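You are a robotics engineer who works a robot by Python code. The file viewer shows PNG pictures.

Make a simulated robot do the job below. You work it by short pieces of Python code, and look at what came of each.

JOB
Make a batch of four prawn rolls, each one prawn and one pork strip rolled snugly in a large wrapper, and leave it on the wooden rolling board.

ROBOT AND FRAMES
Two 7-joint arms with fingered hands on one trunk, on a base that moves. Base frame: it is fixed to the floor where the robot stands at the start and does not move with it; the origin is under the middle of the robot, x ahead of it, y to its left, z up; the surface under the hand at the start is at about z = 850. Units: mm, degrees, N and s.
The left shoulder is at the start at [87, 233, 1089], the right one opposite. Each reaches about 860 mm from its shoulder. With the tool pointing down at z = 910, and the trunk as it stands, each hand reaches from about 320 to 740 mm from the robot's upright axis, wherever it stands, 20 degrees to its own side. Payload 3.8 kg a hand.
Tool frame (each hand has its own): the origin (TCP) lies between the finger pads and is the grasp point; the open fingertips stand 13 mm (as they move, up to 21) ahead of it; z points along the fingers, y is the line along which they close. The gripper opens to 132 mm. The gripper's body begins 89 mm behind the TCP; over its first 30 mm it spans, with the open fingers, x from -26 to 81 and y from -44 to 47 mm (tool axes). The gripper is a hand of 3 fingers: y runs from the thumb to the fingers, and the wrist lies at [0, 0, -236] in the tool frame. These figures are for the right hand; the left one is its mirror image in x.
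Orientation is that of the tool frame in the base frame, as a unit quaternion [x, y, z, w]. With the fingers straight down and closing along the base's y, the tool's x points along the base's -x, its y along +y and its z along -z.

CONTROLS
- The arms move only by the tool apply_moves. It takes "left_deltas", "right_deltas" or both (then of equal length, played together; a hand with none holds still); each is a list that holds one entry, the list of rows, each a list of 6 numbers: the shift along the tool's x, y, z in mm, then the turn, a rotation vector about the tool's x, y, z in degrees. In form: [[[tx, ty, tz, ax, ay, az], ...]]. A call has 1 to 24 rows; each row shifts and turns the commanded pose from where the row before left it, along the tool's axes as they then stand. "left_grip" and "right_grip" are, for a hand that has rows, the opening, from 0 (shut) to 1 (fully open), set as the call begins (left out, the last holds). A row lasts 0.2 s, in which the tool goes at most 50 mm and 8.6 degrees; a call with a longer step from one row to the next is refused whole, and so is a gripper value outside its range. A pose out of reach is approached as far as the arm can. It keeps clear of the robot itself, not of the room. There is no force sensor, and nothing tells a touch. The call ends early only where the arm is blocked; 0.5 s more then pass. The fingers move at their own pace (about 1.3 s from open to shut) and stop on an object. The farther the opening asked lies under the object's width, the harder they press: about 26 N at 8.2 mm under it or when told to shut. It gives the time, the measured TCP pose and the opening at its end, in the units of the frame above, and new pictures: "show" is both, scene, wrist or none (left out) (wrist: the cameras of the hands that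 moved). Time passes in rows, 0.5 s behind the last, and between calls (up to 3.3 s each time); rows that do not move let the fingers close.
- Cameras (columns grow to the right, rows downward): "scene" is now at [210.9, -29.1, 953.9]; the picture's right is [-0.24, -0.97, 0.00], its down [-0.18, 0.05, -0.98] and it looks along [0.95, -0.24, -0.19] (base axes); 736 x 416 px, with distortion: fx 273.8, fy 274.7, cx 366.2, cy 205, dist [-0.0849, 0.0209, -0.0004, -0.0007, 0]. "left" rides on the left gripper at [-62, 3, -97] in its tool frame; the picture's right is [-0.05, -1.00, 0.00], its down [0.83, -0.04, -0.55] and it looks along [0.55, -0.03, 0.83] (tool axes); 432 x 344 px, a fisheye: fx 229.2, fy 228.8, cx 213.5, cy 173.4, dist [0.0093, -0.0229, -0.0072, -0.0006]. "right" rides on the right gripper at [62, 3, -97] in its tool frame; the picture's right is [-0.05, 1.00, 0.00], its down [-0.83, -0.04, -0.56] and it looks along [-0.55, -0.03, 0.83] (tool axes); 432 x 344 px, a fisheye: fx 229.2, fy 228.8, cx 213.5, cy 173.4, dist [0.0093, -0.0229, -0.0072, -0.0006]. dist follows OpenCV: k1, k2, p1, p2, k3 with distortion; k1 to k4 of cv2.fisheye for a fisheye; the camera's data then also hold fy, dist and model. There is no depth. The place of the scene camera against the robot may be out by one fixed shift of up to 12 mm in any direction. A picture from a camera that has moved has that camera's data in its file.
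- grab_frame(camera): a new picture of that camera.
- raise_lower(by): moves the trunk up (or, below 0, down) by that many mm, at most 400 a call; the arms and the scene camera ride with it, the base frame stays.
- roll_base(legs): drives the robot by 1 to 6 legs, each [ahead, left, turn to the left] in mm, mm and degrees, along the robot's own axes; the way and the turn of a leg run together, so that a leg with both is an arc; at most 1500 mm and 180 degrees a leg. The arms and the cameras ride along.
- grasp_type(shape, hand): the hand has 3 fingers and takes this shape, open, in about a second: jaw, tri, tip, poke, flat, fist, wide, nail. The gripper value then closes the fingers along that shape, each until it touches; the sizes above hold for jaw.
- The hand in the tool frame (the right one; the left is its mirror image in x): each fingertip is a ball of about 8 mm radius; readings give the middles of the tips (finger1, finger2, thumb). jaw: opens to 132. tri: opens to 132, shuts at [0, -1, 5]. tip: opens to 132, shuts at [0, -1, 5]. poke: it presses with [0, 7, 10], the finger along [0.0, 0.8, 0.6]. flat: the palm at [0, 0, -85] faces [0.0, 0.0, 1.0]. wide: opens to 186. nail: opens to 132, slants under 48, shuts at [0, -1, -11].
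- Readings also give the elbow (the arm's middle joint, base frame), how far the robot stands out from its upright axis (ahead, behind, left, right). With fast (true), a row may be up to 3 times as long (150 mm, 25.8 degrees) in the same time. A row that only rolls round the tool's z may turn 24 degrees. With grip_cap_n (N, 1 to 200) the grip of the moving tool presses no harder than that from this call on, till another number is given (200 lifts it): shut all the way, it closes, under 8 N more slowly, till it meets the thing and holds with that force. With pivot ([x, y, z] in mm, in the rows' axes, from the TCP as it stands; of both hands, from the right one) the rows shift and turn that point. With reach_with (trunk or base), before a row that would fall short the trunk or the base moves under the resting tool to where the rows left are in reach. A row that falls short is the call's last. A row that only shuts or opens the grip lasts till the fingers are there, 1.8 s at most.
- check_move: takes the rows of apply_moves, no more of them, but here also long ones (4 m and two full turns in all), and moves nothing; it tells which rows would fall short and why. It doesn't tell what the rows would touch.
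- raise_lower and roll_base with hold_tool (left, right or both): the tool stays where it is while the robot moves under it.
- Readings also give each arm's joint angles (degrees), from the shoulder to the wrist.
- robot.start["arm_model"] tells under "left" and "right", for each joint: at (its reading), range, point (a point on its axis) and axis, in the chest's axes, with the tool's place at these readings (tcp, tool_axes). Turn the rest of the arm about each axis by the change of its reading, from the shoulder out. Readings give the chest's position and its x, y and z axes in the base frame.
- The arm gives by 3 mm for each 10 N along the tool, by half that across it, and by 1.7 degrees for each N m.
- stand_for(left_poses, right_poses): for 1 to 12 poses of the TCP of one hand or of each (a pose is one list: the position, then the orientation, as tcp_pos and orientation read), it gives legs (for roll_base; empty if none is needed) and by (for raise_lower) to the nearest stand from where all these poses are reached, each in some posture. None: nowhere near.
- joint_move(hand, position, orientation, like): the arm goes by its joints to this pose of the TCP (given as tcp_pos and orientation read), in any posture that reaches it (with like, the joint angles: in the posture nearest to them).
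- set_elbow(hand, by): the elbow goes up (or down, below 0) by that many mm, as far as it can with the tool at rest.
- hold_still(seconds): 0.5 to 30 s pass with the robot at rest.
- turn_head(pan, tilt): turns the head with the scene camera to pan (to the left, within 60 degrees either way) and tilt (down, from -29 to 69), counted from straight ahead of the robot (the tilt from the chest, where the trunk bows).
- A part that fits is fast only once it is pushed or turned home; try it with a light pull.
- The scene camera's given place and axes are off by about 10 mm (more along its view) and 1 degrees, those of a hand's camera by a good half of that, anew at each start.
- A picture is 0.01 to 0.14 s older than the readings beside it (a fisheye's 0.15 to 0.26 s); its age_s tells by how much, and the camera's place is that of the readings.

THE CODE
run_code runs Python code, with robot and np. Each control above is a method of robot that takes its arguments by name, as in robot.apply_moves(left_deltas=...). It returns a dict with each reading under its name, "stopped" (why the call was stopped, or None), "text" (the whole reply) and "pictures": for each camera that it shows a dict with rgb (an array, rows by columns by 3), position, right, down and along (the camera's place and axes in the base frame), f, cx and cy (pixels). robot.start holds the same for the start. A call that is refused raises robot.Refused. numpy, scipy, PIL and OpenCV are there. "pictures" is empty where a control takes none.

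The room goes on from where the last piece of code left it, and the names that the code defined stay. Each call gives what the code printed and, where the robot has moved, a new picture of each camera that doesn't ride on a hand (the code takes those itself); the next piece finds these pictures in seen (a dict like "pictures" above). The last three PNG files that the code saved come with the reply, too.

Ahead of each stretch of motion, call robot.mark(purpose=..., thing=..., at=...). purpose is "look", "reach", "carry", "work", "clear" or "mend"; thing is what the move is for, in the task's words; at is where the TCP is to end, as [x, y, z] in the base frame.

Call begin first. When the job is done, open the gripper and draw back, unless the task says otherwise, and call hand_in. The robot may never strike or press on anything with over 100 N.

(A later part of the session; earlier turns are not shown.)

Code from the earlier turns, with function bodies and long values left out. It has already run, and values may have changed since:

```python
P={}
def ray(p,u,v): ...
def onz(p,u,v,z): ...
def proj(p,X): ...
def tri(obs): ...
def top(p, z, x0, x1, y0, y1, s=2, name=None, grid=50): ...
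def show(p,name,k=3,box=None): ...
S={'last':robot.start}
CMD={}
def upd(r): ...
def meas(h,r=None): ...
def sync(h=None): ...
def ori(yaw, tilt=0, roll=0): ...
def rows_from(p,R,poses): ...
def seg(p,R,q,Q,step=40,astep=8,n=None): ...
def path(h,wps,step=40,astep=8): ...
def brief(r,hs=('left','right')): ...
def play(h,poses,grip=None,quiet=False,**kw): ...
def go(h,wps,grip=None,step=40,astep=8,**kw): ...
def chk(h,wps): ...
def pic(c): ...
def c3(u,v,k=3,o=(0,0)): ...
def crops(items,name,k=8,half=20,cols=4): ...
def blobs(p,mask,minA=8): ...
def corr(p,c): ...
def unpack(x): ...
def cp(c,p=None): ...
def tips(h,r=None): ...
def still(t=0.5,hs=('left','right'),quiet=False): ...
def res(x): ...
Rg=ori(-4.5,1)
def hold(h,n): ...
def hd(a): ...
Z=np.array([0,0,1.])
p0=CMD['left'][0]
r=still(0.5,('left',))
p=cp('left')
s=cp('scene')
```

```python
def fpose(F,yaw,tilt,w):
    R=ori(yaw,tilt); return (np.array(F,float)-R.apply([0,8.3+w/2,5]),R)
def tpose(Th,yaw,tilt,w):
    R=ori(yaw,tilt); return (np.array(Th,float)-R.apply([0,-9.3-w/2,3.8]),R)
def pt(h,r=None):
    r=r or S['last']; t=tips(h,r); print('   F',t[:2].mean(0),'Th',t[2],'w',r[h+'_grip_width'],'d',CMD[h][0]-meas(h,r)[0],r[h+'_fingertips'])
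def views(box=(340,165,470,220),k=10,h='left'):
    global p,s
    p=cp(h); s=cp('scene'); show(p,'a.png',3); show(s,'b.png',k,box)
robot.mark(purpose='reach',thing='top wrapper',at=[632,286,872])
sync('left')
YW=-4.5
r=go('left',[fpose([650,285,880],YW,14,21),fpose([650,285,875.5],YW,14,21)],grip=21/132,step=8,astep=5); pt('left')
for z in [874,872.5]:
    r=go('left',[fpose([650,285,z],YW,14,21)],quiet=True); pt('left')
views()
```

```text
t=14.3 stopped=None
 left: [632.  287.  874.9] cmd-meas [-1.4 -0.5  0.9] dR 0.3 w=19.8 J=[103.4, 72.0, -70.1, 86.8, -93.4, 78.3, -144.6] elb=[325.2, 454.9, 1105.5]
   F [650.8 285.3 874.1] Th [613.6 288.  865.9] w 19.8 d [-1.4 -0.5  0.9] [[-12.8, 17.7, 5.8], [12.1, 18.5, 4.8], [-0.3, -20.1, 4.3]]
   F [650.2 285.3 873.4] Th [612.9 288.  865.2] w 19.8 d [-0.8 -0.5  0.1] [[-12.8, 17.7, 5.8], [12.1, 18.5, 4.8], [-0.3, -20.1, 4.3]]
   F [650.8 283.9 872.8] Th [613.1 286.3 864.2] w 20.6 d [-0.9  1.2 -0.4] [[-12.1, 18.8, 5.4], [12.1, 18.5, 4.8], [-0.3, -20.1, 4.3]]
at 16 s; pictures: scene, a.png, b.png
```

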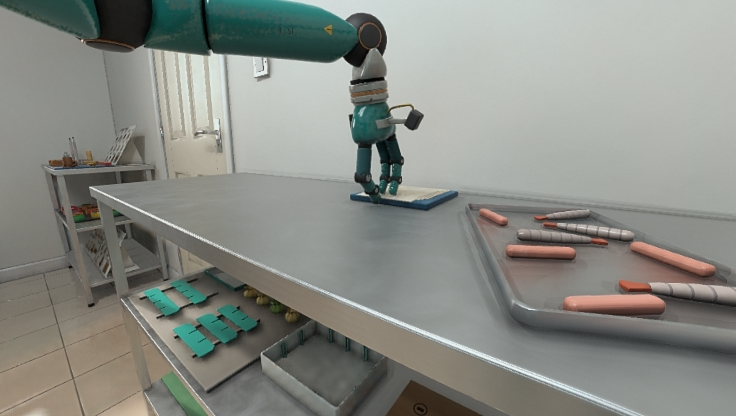

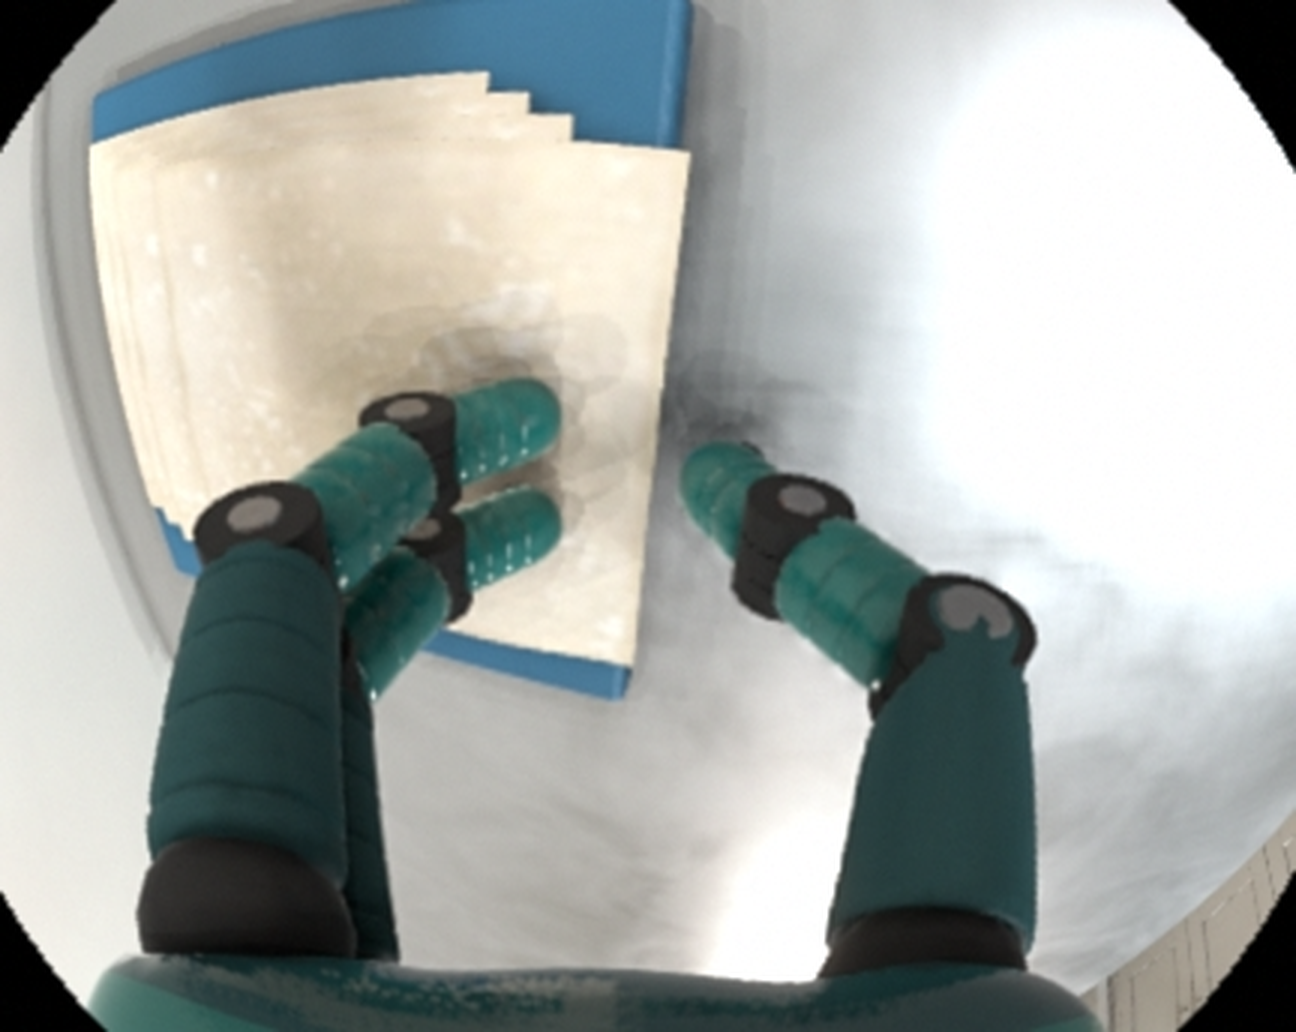

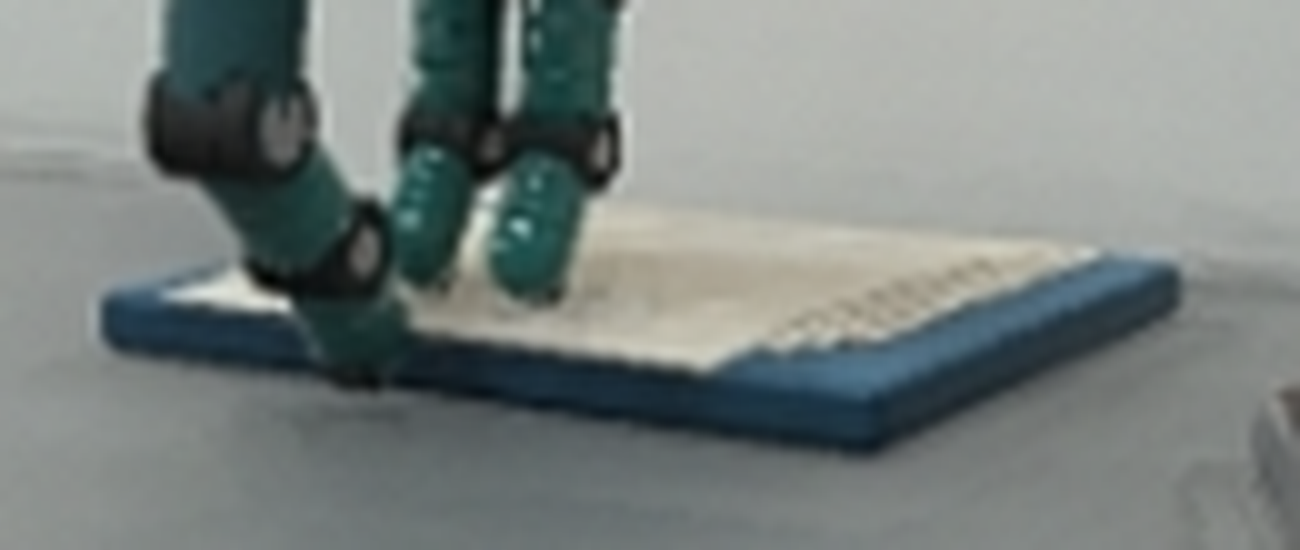

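```python
robot.mark(purpose='work',thing='top wrapper',at=[621,286,872])
r=go('left',[fpose([650,285,871.3],YW,14,21),fpose([640,285.8,870.3],YW,16,21)],step=3.5,astep=5,quiet=True); pt('left')
r=still(0.5,quiet=True); pt('left')
views()
top(p,861,600,800,180,370,5,'c.png',grid=20)
```

```text
F [640.5 283.4 871.9] Th [601.9 285.6 862.2] w 21.7 d [ 0.6  2.7 -2. ] [[-12.1, 18.8, 5.4], [12.7, 20.6, 5.9], [-0.3, -20.1, 4.3]]
   F [640.  283.2 871.6] Th [602.  285.5 862.5] w 21.1 d [ 0.5  2.8 -2.3] [[-12.1, 18.8, 5.4], [12.6, 19.2, 6.8], [-0.3, -20.1, 4.3]]
at 17 s; pictures: scene, a.png, b.png, c.png
```

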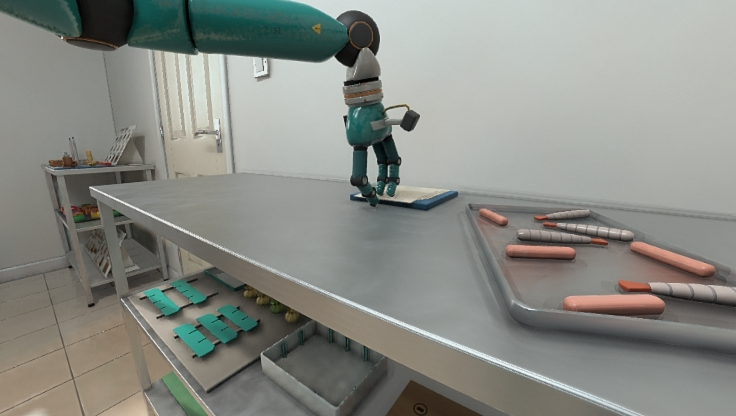

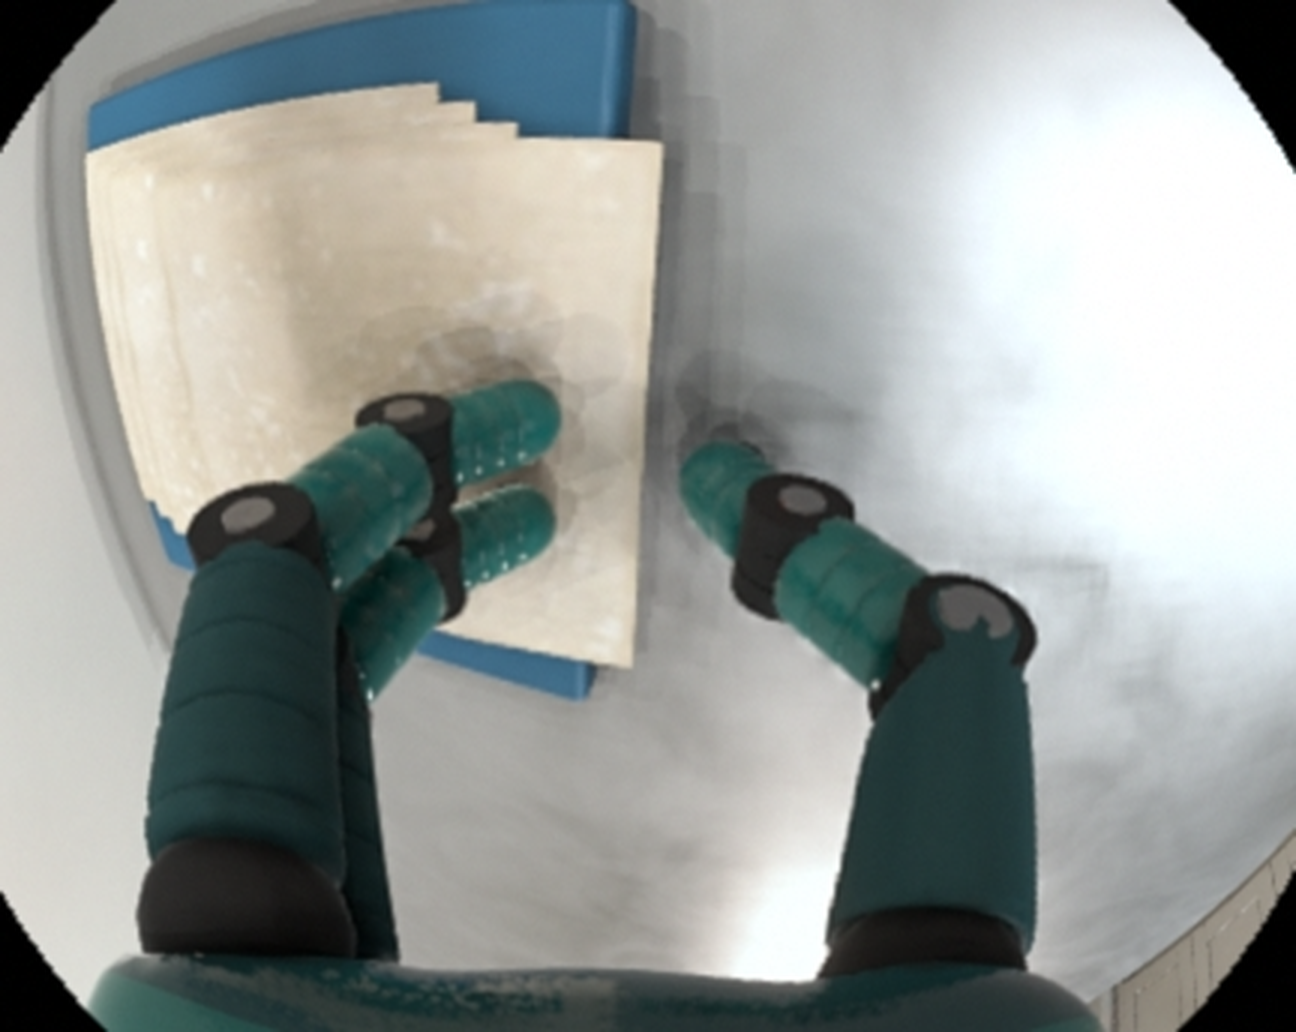

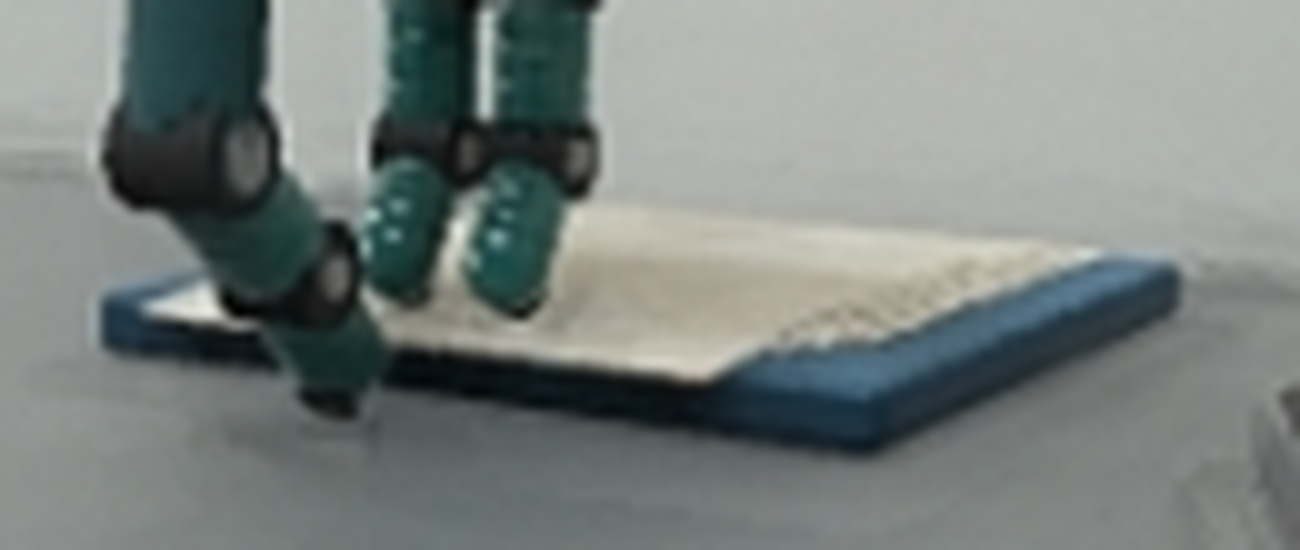

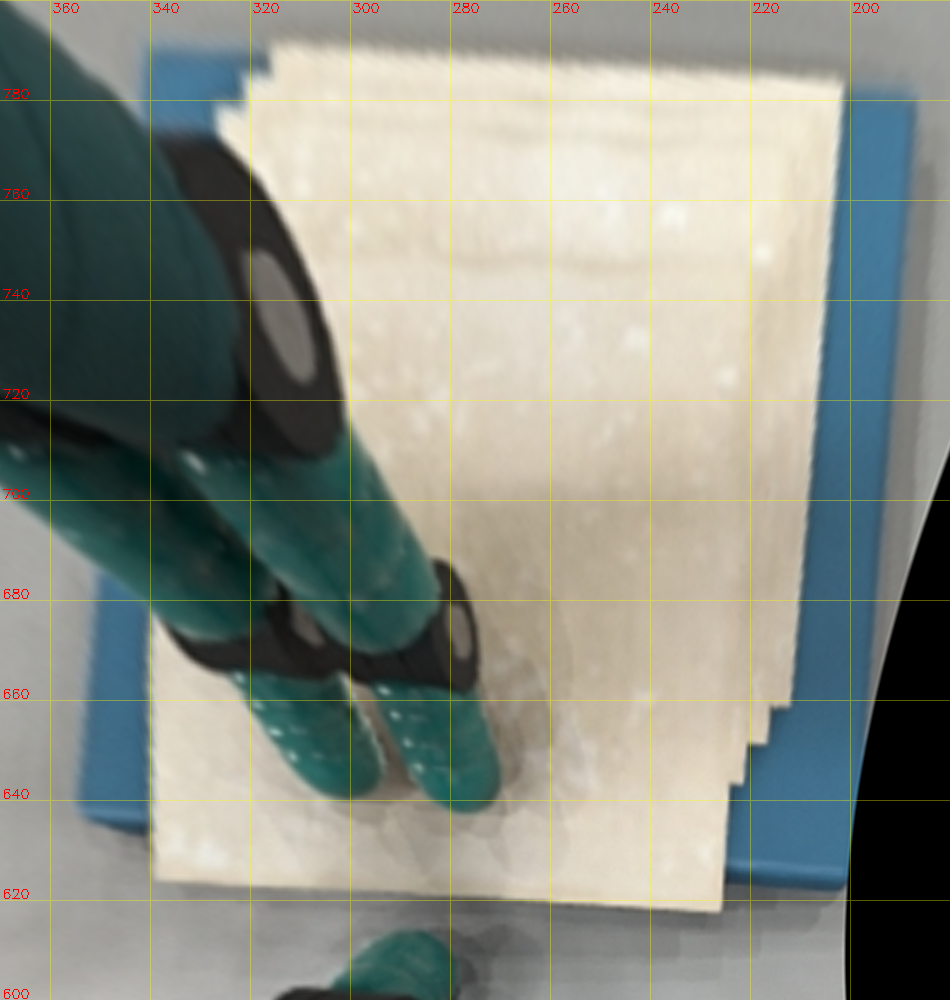

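```python
robot.mark(purpose='reach',thing='top wrapper',at=[625,286,871])
r=play('left',seg(*CMD['left'],*fpose([638,285.5,870.3],YW,24,13),n=2)+[fpose([638,285.5,870.3],YW,24,13)]*2,grip=13/132,quiet=True); pt('left')
r=still(0.5,quiet=True); pt('left')
views()
show(p,'c.png',8,(150,30,290,230))
```

```text
F [635.8 284.6 871.1] Th [609.1 286.6 860.6] w 12.9 d [ 1.8  0.7 -1.6] [[-12.2, 13.9, 5.5], [11.9, 14.4, 5.6], [-0.3, -14.6, 4.2]]
   F [635.8 284.7 871.1] Th [609.1 286.5 860.8] w 13.3 d [ 1.8  0.7 -1.7] [[-12.2, 13.9, 5.5], [11.9, 14.4, 5.6], [-0.3, -14.6, 4.2]]
at 19 s; pictures: scene, a.png, b.png, c.png
```

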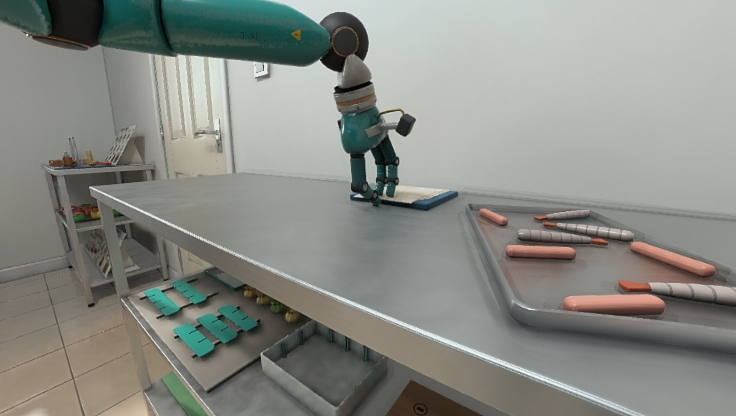

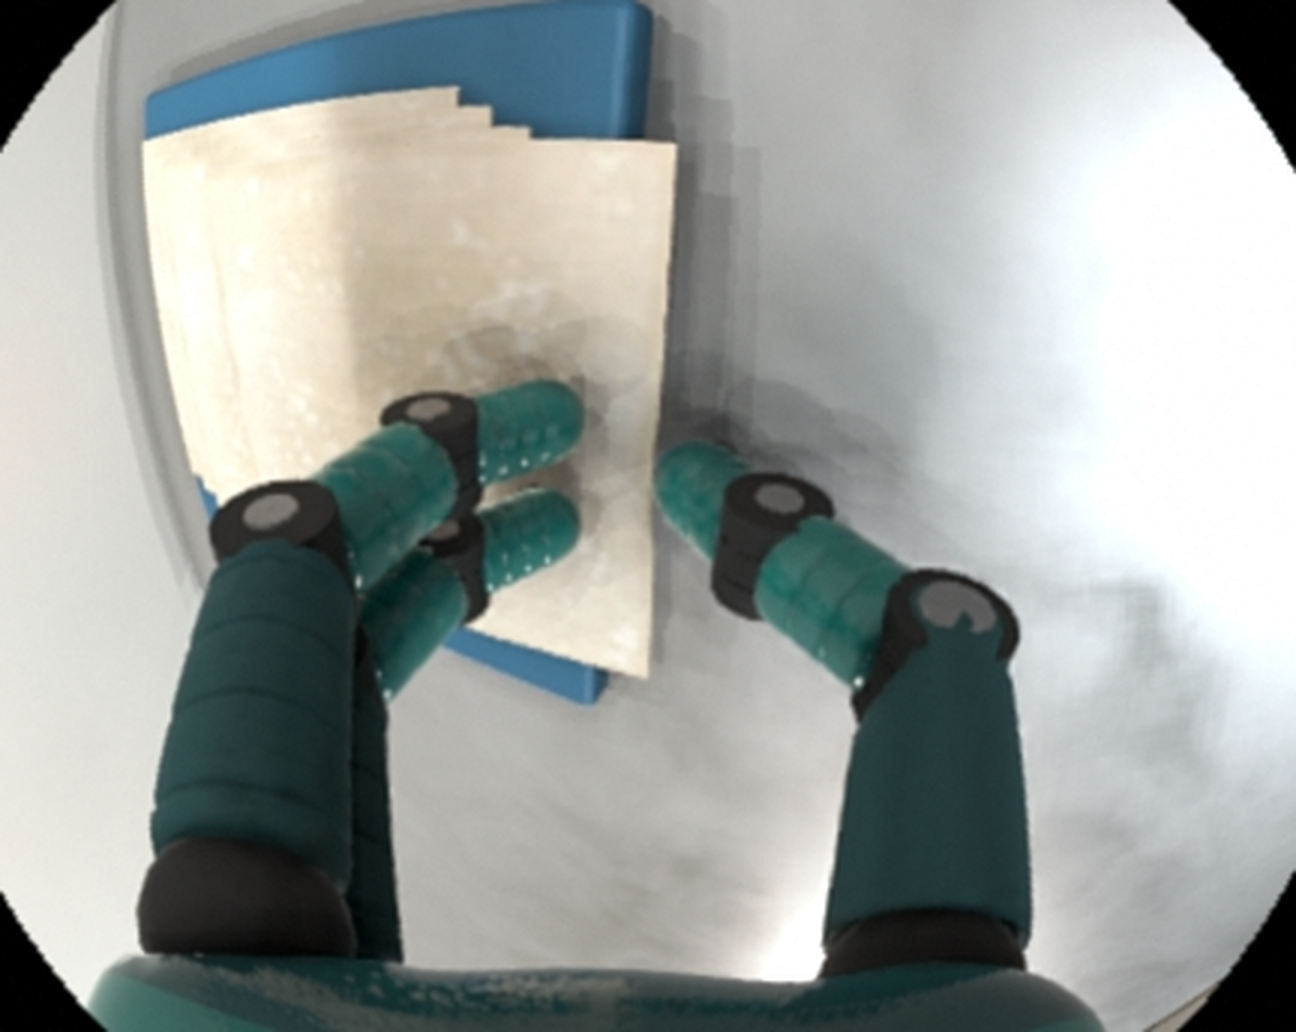

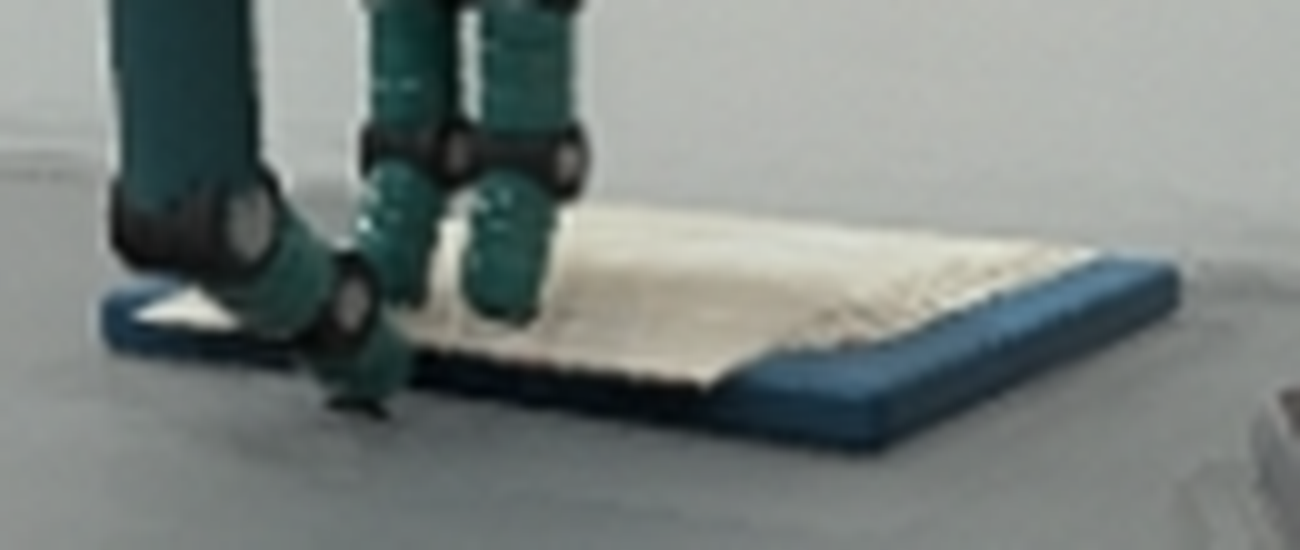

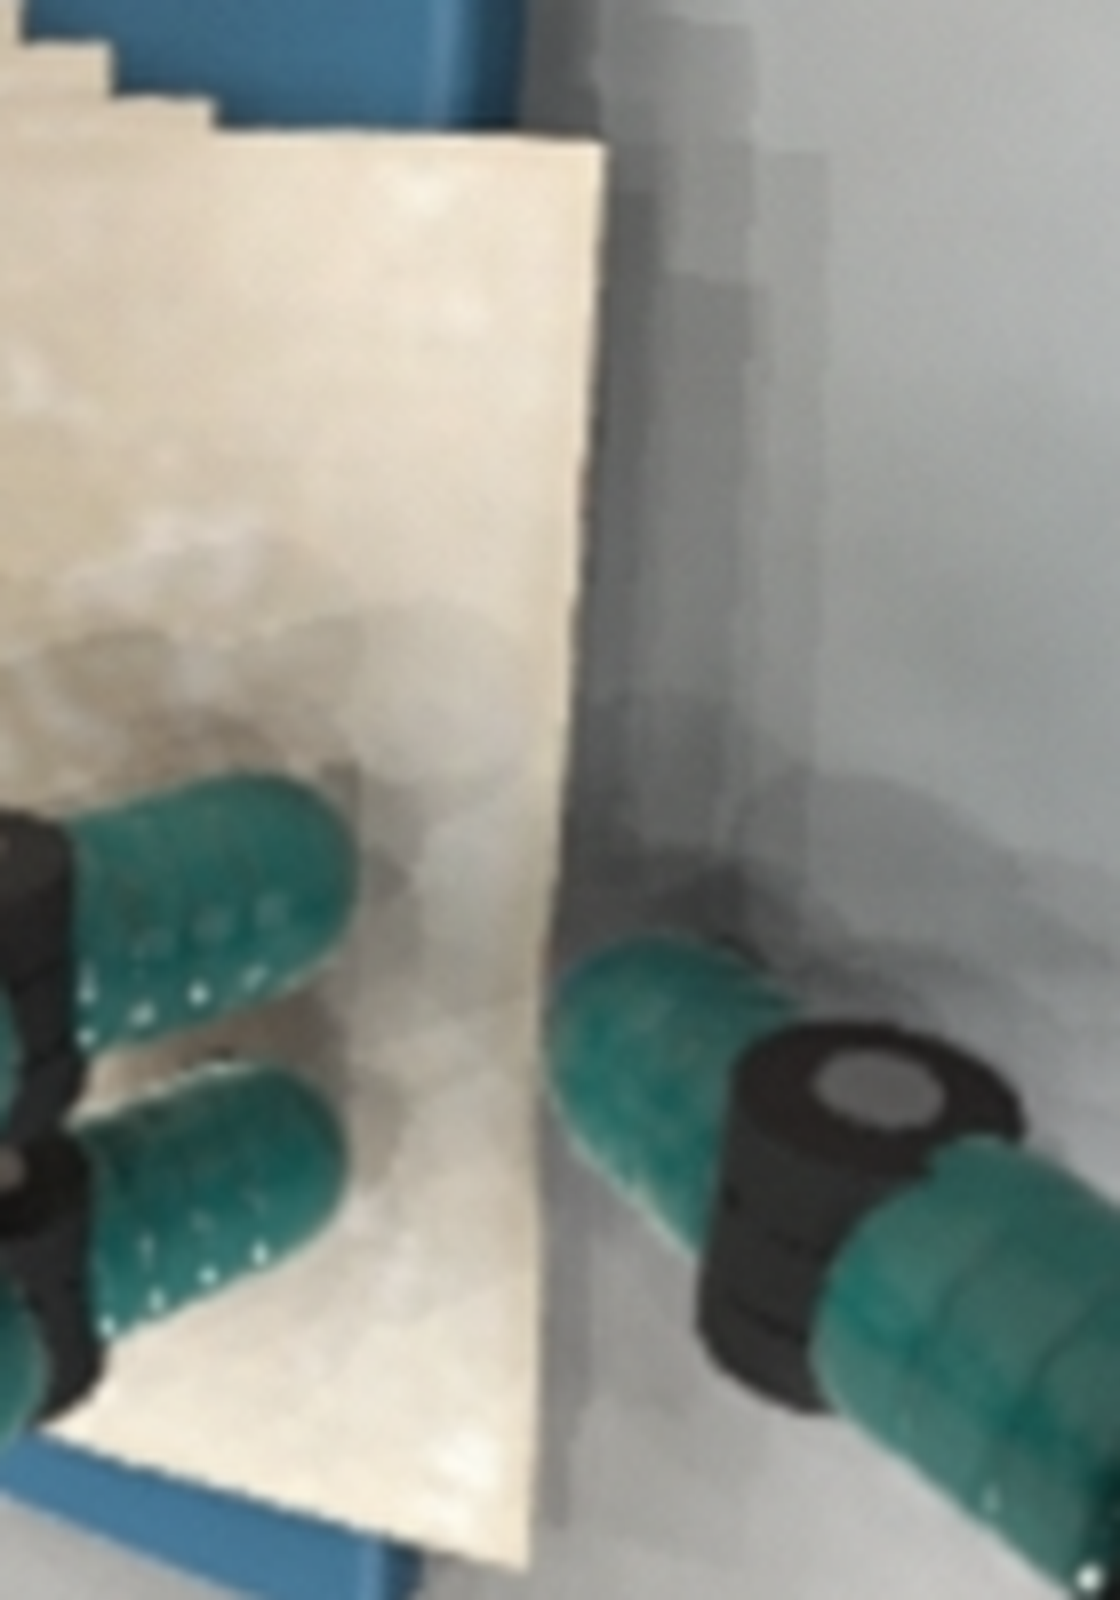

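```python
robot.mark(purpose='reach',thing='top wrapper',at=[630,286,873])
e=fpose([638,285.5,870.8],YW,21,0)
r=play('left',seg(*CMD['left'],*e,n=3)+[e]*3,grip=0,grip_cap_n=6,quiet=True); pt('left')
r=still(0.5,quiet=True); pt('left')
views()
show(p,'c.png',8,(150,30,290,230))
```

```text
F [633.8 285.7 871. ] Th [623.2 286.  870. ] w 0.0 d [ 3.1  0.  -2.6] [[-12.0, 5.6, 6.3], [12.3, 7.2, 7.4], [-0.3, -3.9, 4.0]]
   F [633.8 285.7 871. ] Th [623.2 286.  870. ] w 0.0 d [ 3.1  0.  -2.6] [[-12.0, 5.6, 6.3], [12.3, 7.2, 7.4], [-0.3, -3.9, 4.0]]
at 21 s; pictures: scene, a.png, b.png, c.png
```

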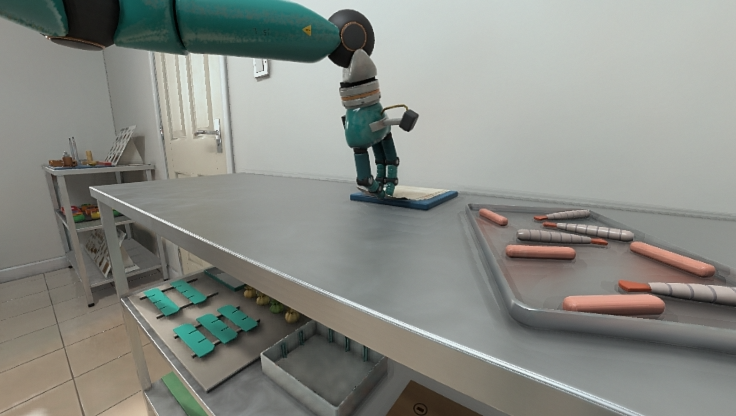

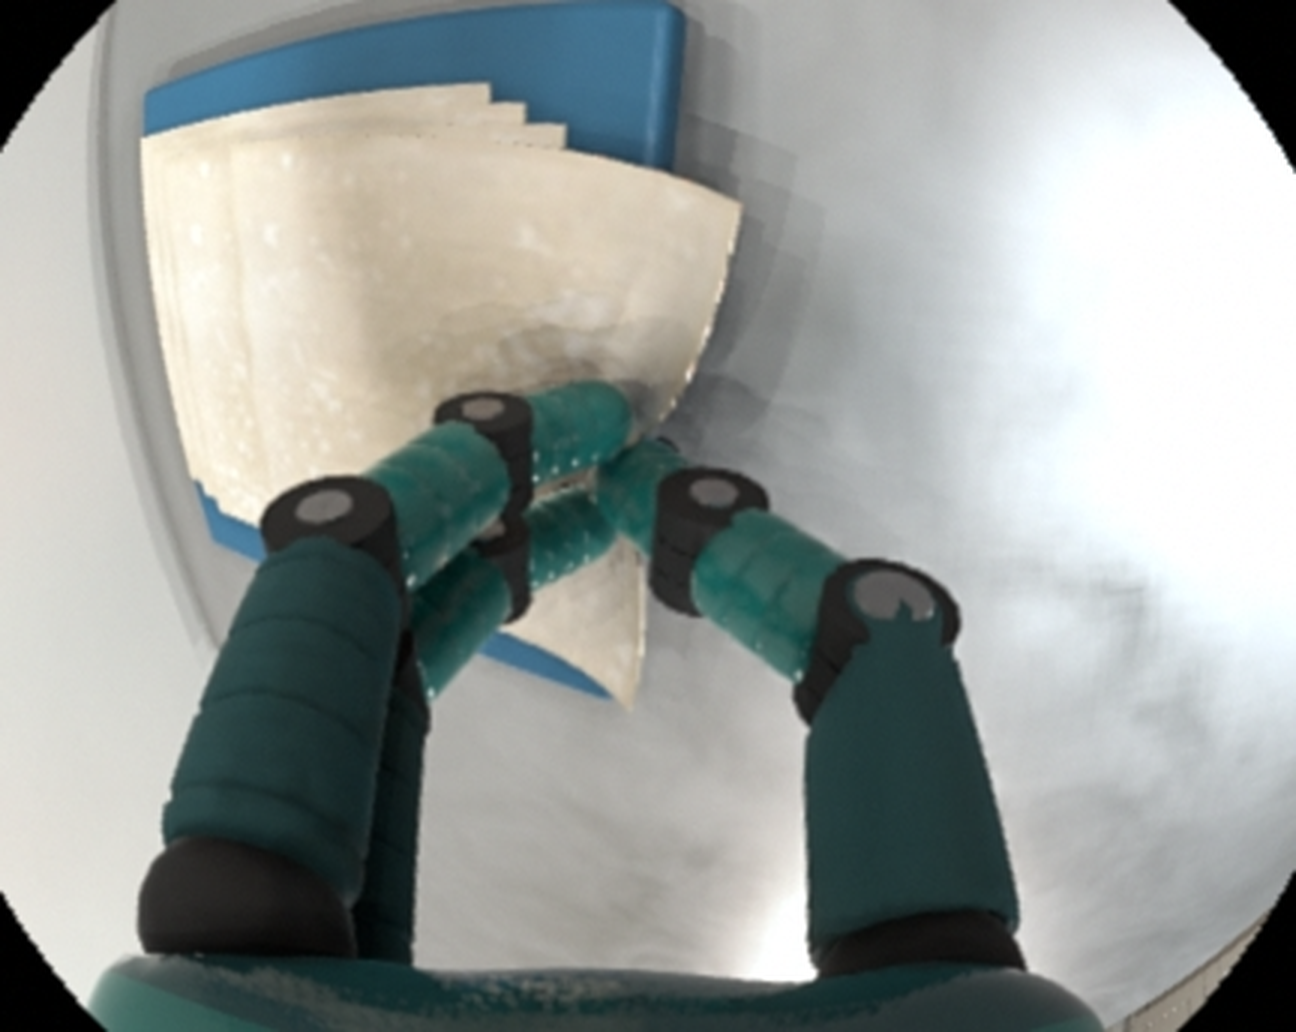

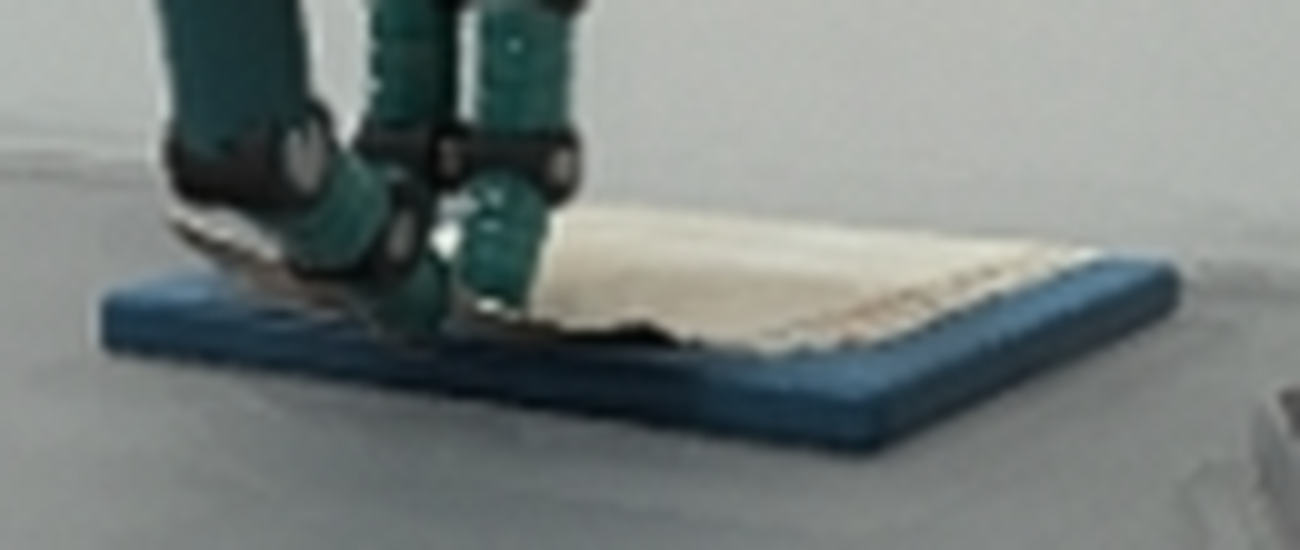

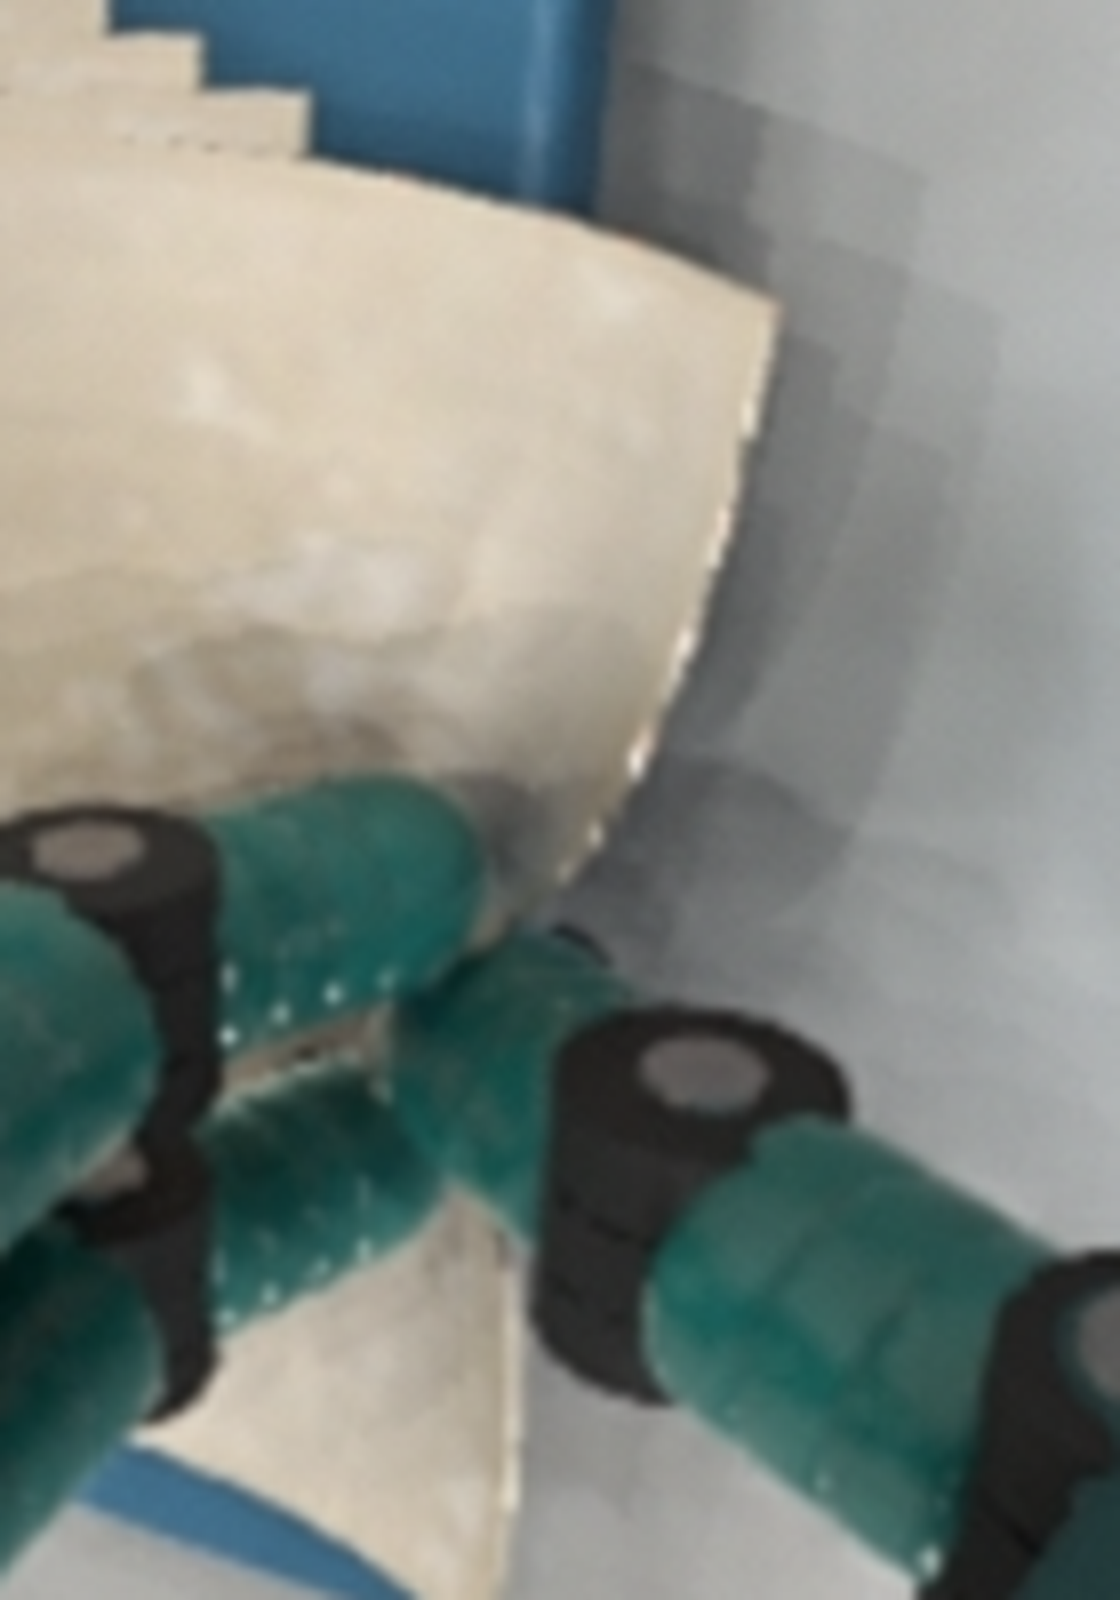

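```python
robot.mark(purpose='carry',thing='top wrapper',at=[630,286,890])
r=go('left',[(CMD['left'][0]+Z*18,None)],step=6,quiet=True); pt('left')
r=still(0.5,quiet=True); pt('left')
views((340,150,470,220))
```

```text
F [634.  287.2 886.9] Th [624.4 287.7 885.6] w 0.0 d [ 1.9 -1.7 -0.2] [[-11.7, 5.3, 6.6], [11.5, 5.9, 5.7], [-0.3, -3.9, 4.0]]
   F [634.  287.1 886.9] Th [624.4 287.6 885.6] w 0.0 d [ 1.9 -1.6 -0.2] [[-11.7, 5.3, 6.6], [11.5, 5.9, 5.7], [-0.3, -3.9, 4.0]]
at 23 s; pictures: scene, a.png, b.png
```

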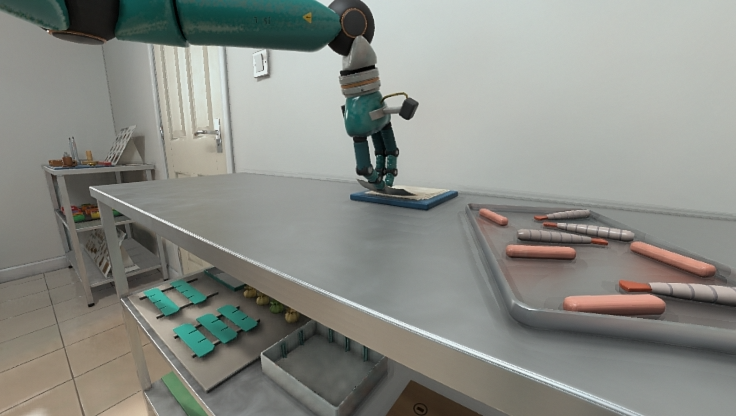

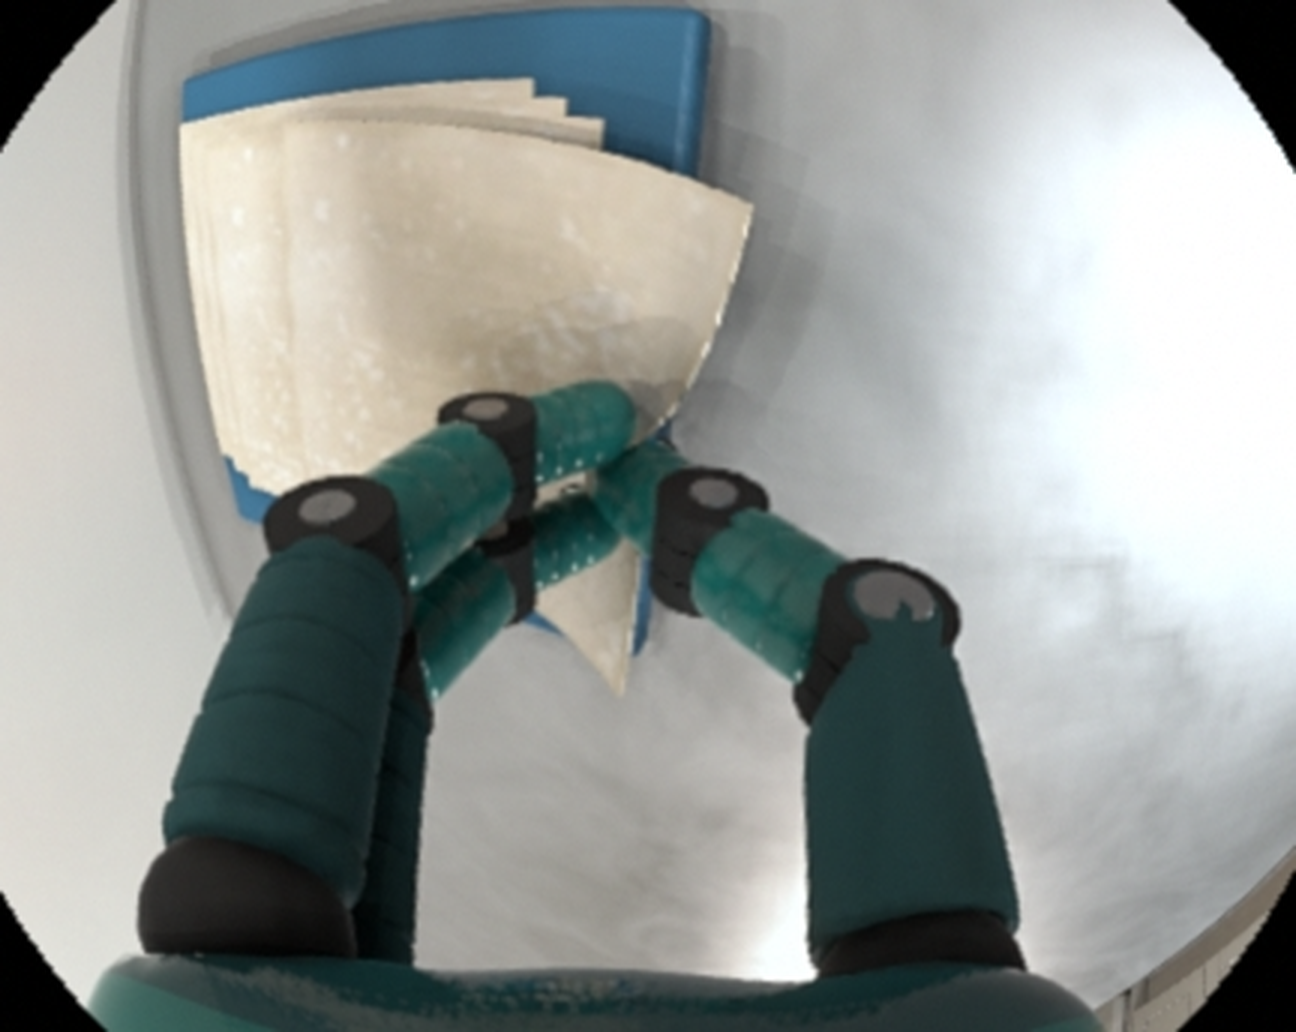

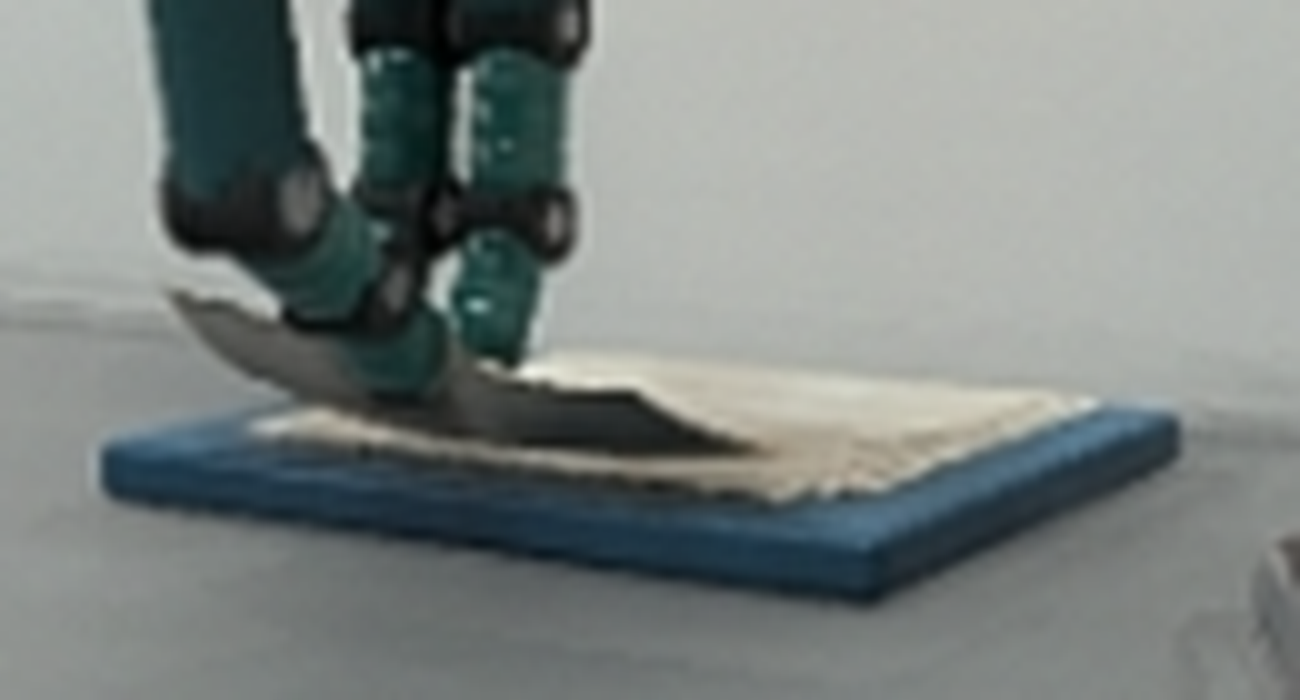

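```python
robot.mark(purpose='look',thing='gap between base and table',at=list(CMD['left'][0]))
r=upd(robot.turn_head(pan=-15,tilt=62))
P['down']=cp('scene',r['pictures']['scene']); show(P['down'],'a.png',2)
print(r['text'])
```

```text
time_s: 24.1
left_tcp_pos: [626.6, 287.8, 890.5]
left_orientation: [0.72, 0.67, 0.12, 0.135]
left_grip_width: 0.0
left_shape: jaw
left_fingertips: [[-11.7, 5.3, 6.6], [11.5, 5.9, 5.7], [-0.3, -3.9, 4.0]]
left_joint angles: [101.8, 76.9, -68.3, 95.5, -97.5, 73.5, -139.7]
left_elbow: [304.1, 472.1, 1110.0]
right_tcp_pos: [447.5, -210.4, 1110.2]
right_orientation: [0.001, 1.0, -0.001, 0.0]
right_grip_width: 131.8
right_shape: jaw
right_fingertips: [[11.5, 73.9, 4.7], [-12.0, 73.9, 5.2], [0.8, -74.9, 4.4]]
right_joint angles: [129.5, 73.9, -60.2, 99.9, 116.7, -115.0, -26.1]
right_elbow: [306.3, -436.8, 1207.1]
trunk travel left (down, up): [-375.0, 107.0]
robot x, y, heading: [-2.6, 3.4, 0.1]
stands out: [661.0, 280.0, 544.0, 508.0]
chest position: [40.9, 0.5, 1075.7]
chest axes: [[0.8939, 0.0, -0.4482], [0.0, 1.0, 0.0], [0.4482, 0.0, 0.8939]]
head pan, tilt: [-14.9, 57.3]
cut short: leg 1
at 24 s; pictures: scene, a.png
```

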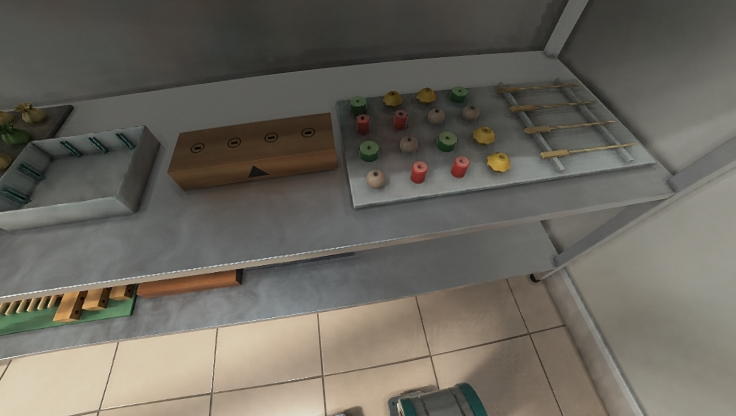

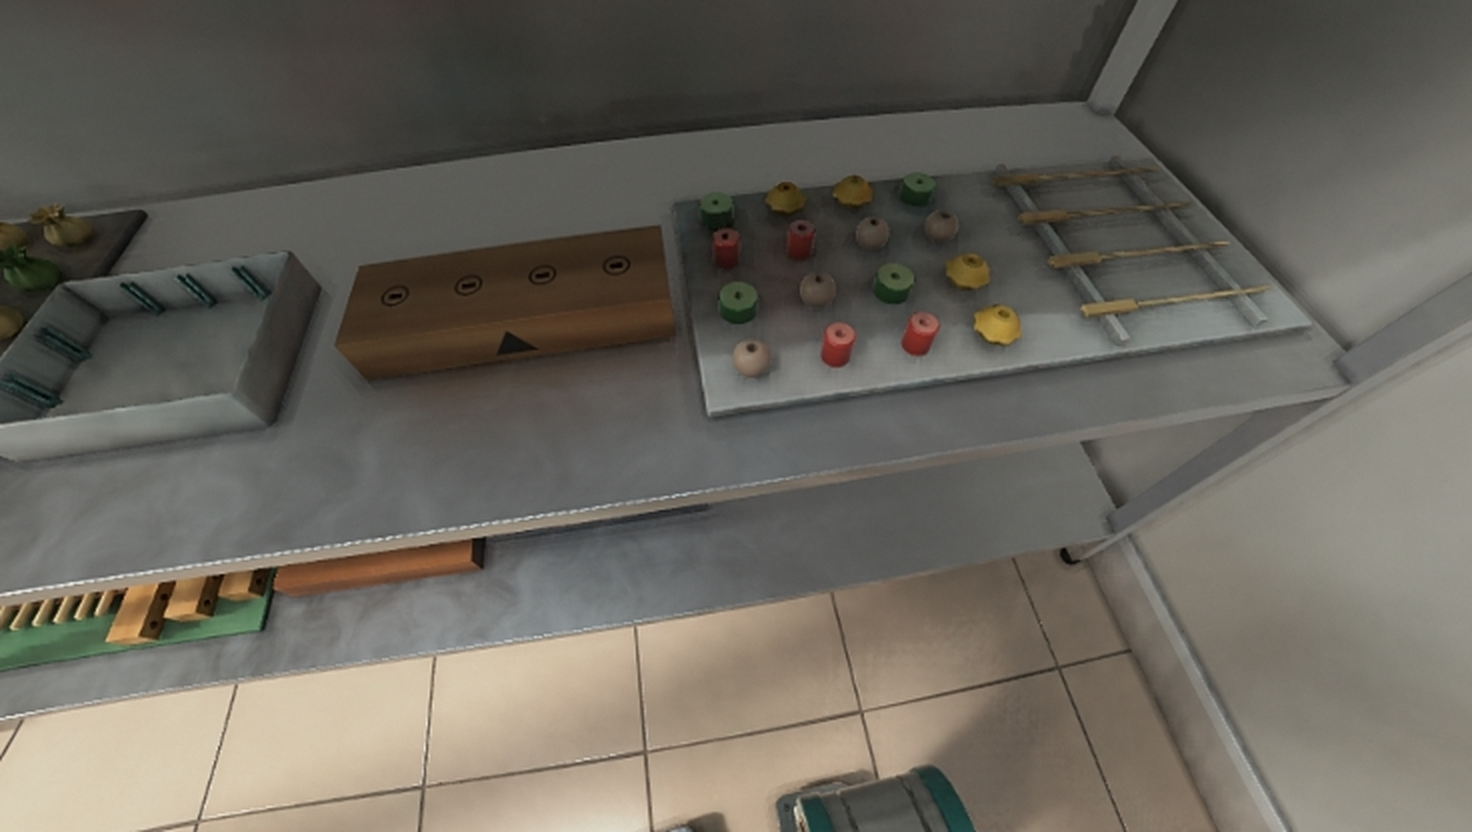

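```python
print(r['stopped'],{k:v for k,v in r['pictures']['scene'].items() if k!='rgb'})
d=P['down']
for z in [0,100,300,400,500,600]: print(z,onz(d,*c3(930,768,2),z),onz(d,*c3(800,795,2),z),onz(d,*c3(690,825,2),z))
print('shelf',[ (z,onz(d,*c3(300,575,2),z),onz(d,*c3(1000,455,2),z)) for z in [500,550,600]])
print('wall foot',onz(d,*c3(1130,650,2),0),onz(d,*c3(1210,810,2),0),onz(d,*c3(1072,560,2),0))
show(pic('left'),'a.png',2); show(pic('right'),'b.png',2)
```

```text
None {'position': array([176.4, -21.7, 867.6]), 'right': array([-0.3, -1. ,  0. ]), 'down': array([-0.8,  0.2, -0.5]), 'along': array([ 0.5, -0.1, -0.8]), 'f': 273.8, 'cx': 366.2, 'cy': 205.0, 'fy': 274.7, 'dist': array([-0.1,  0. , -0. , -0. ,  0. ]), 'model': 'radial', 'age_s': 0.026}
0 [  94.  -264.9   -0. ] [110.5 -87.2   0. ] [113.4  59.9   0. ]
100 [ 104.  -237.2  100. ] [118.6 -80.3 100. ] [121.1  49.5 100. ]
300 [ 124.  -181.7  300. ] [134.7 -66.6 300. ] [136.6  28.7 300. ]
400 [ 134. -154.  400.] [142.8 -59.7 400. ] [144.3  18.4 400. ]
500 [ 144.  -126.3  500. ] [150.8 -52.8 500. ] [152.   8. 500.]
600 [154.  -98.5 600. ] [158.9 -45.9 600. ] [159.8  -2.4 600. ]
shelf [(500, array([346.3, 239.1, 500. ]), array([ 311.7, -258.3,  500. ])), (550, array([322.6, 201.1, 550. ]), array([ 292.9, -225.7,  550. ])), (600, array([298.9, 163.2, 600. ]), array([ 274.1, -193.1,  600. ]))]
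wall foot [ 149.1 -618.6    0. ] [ -55.5 -605.1    0. ] [ 295.9 -606.5    0. ]
at 24 s; pictures: a.png, b.png
```

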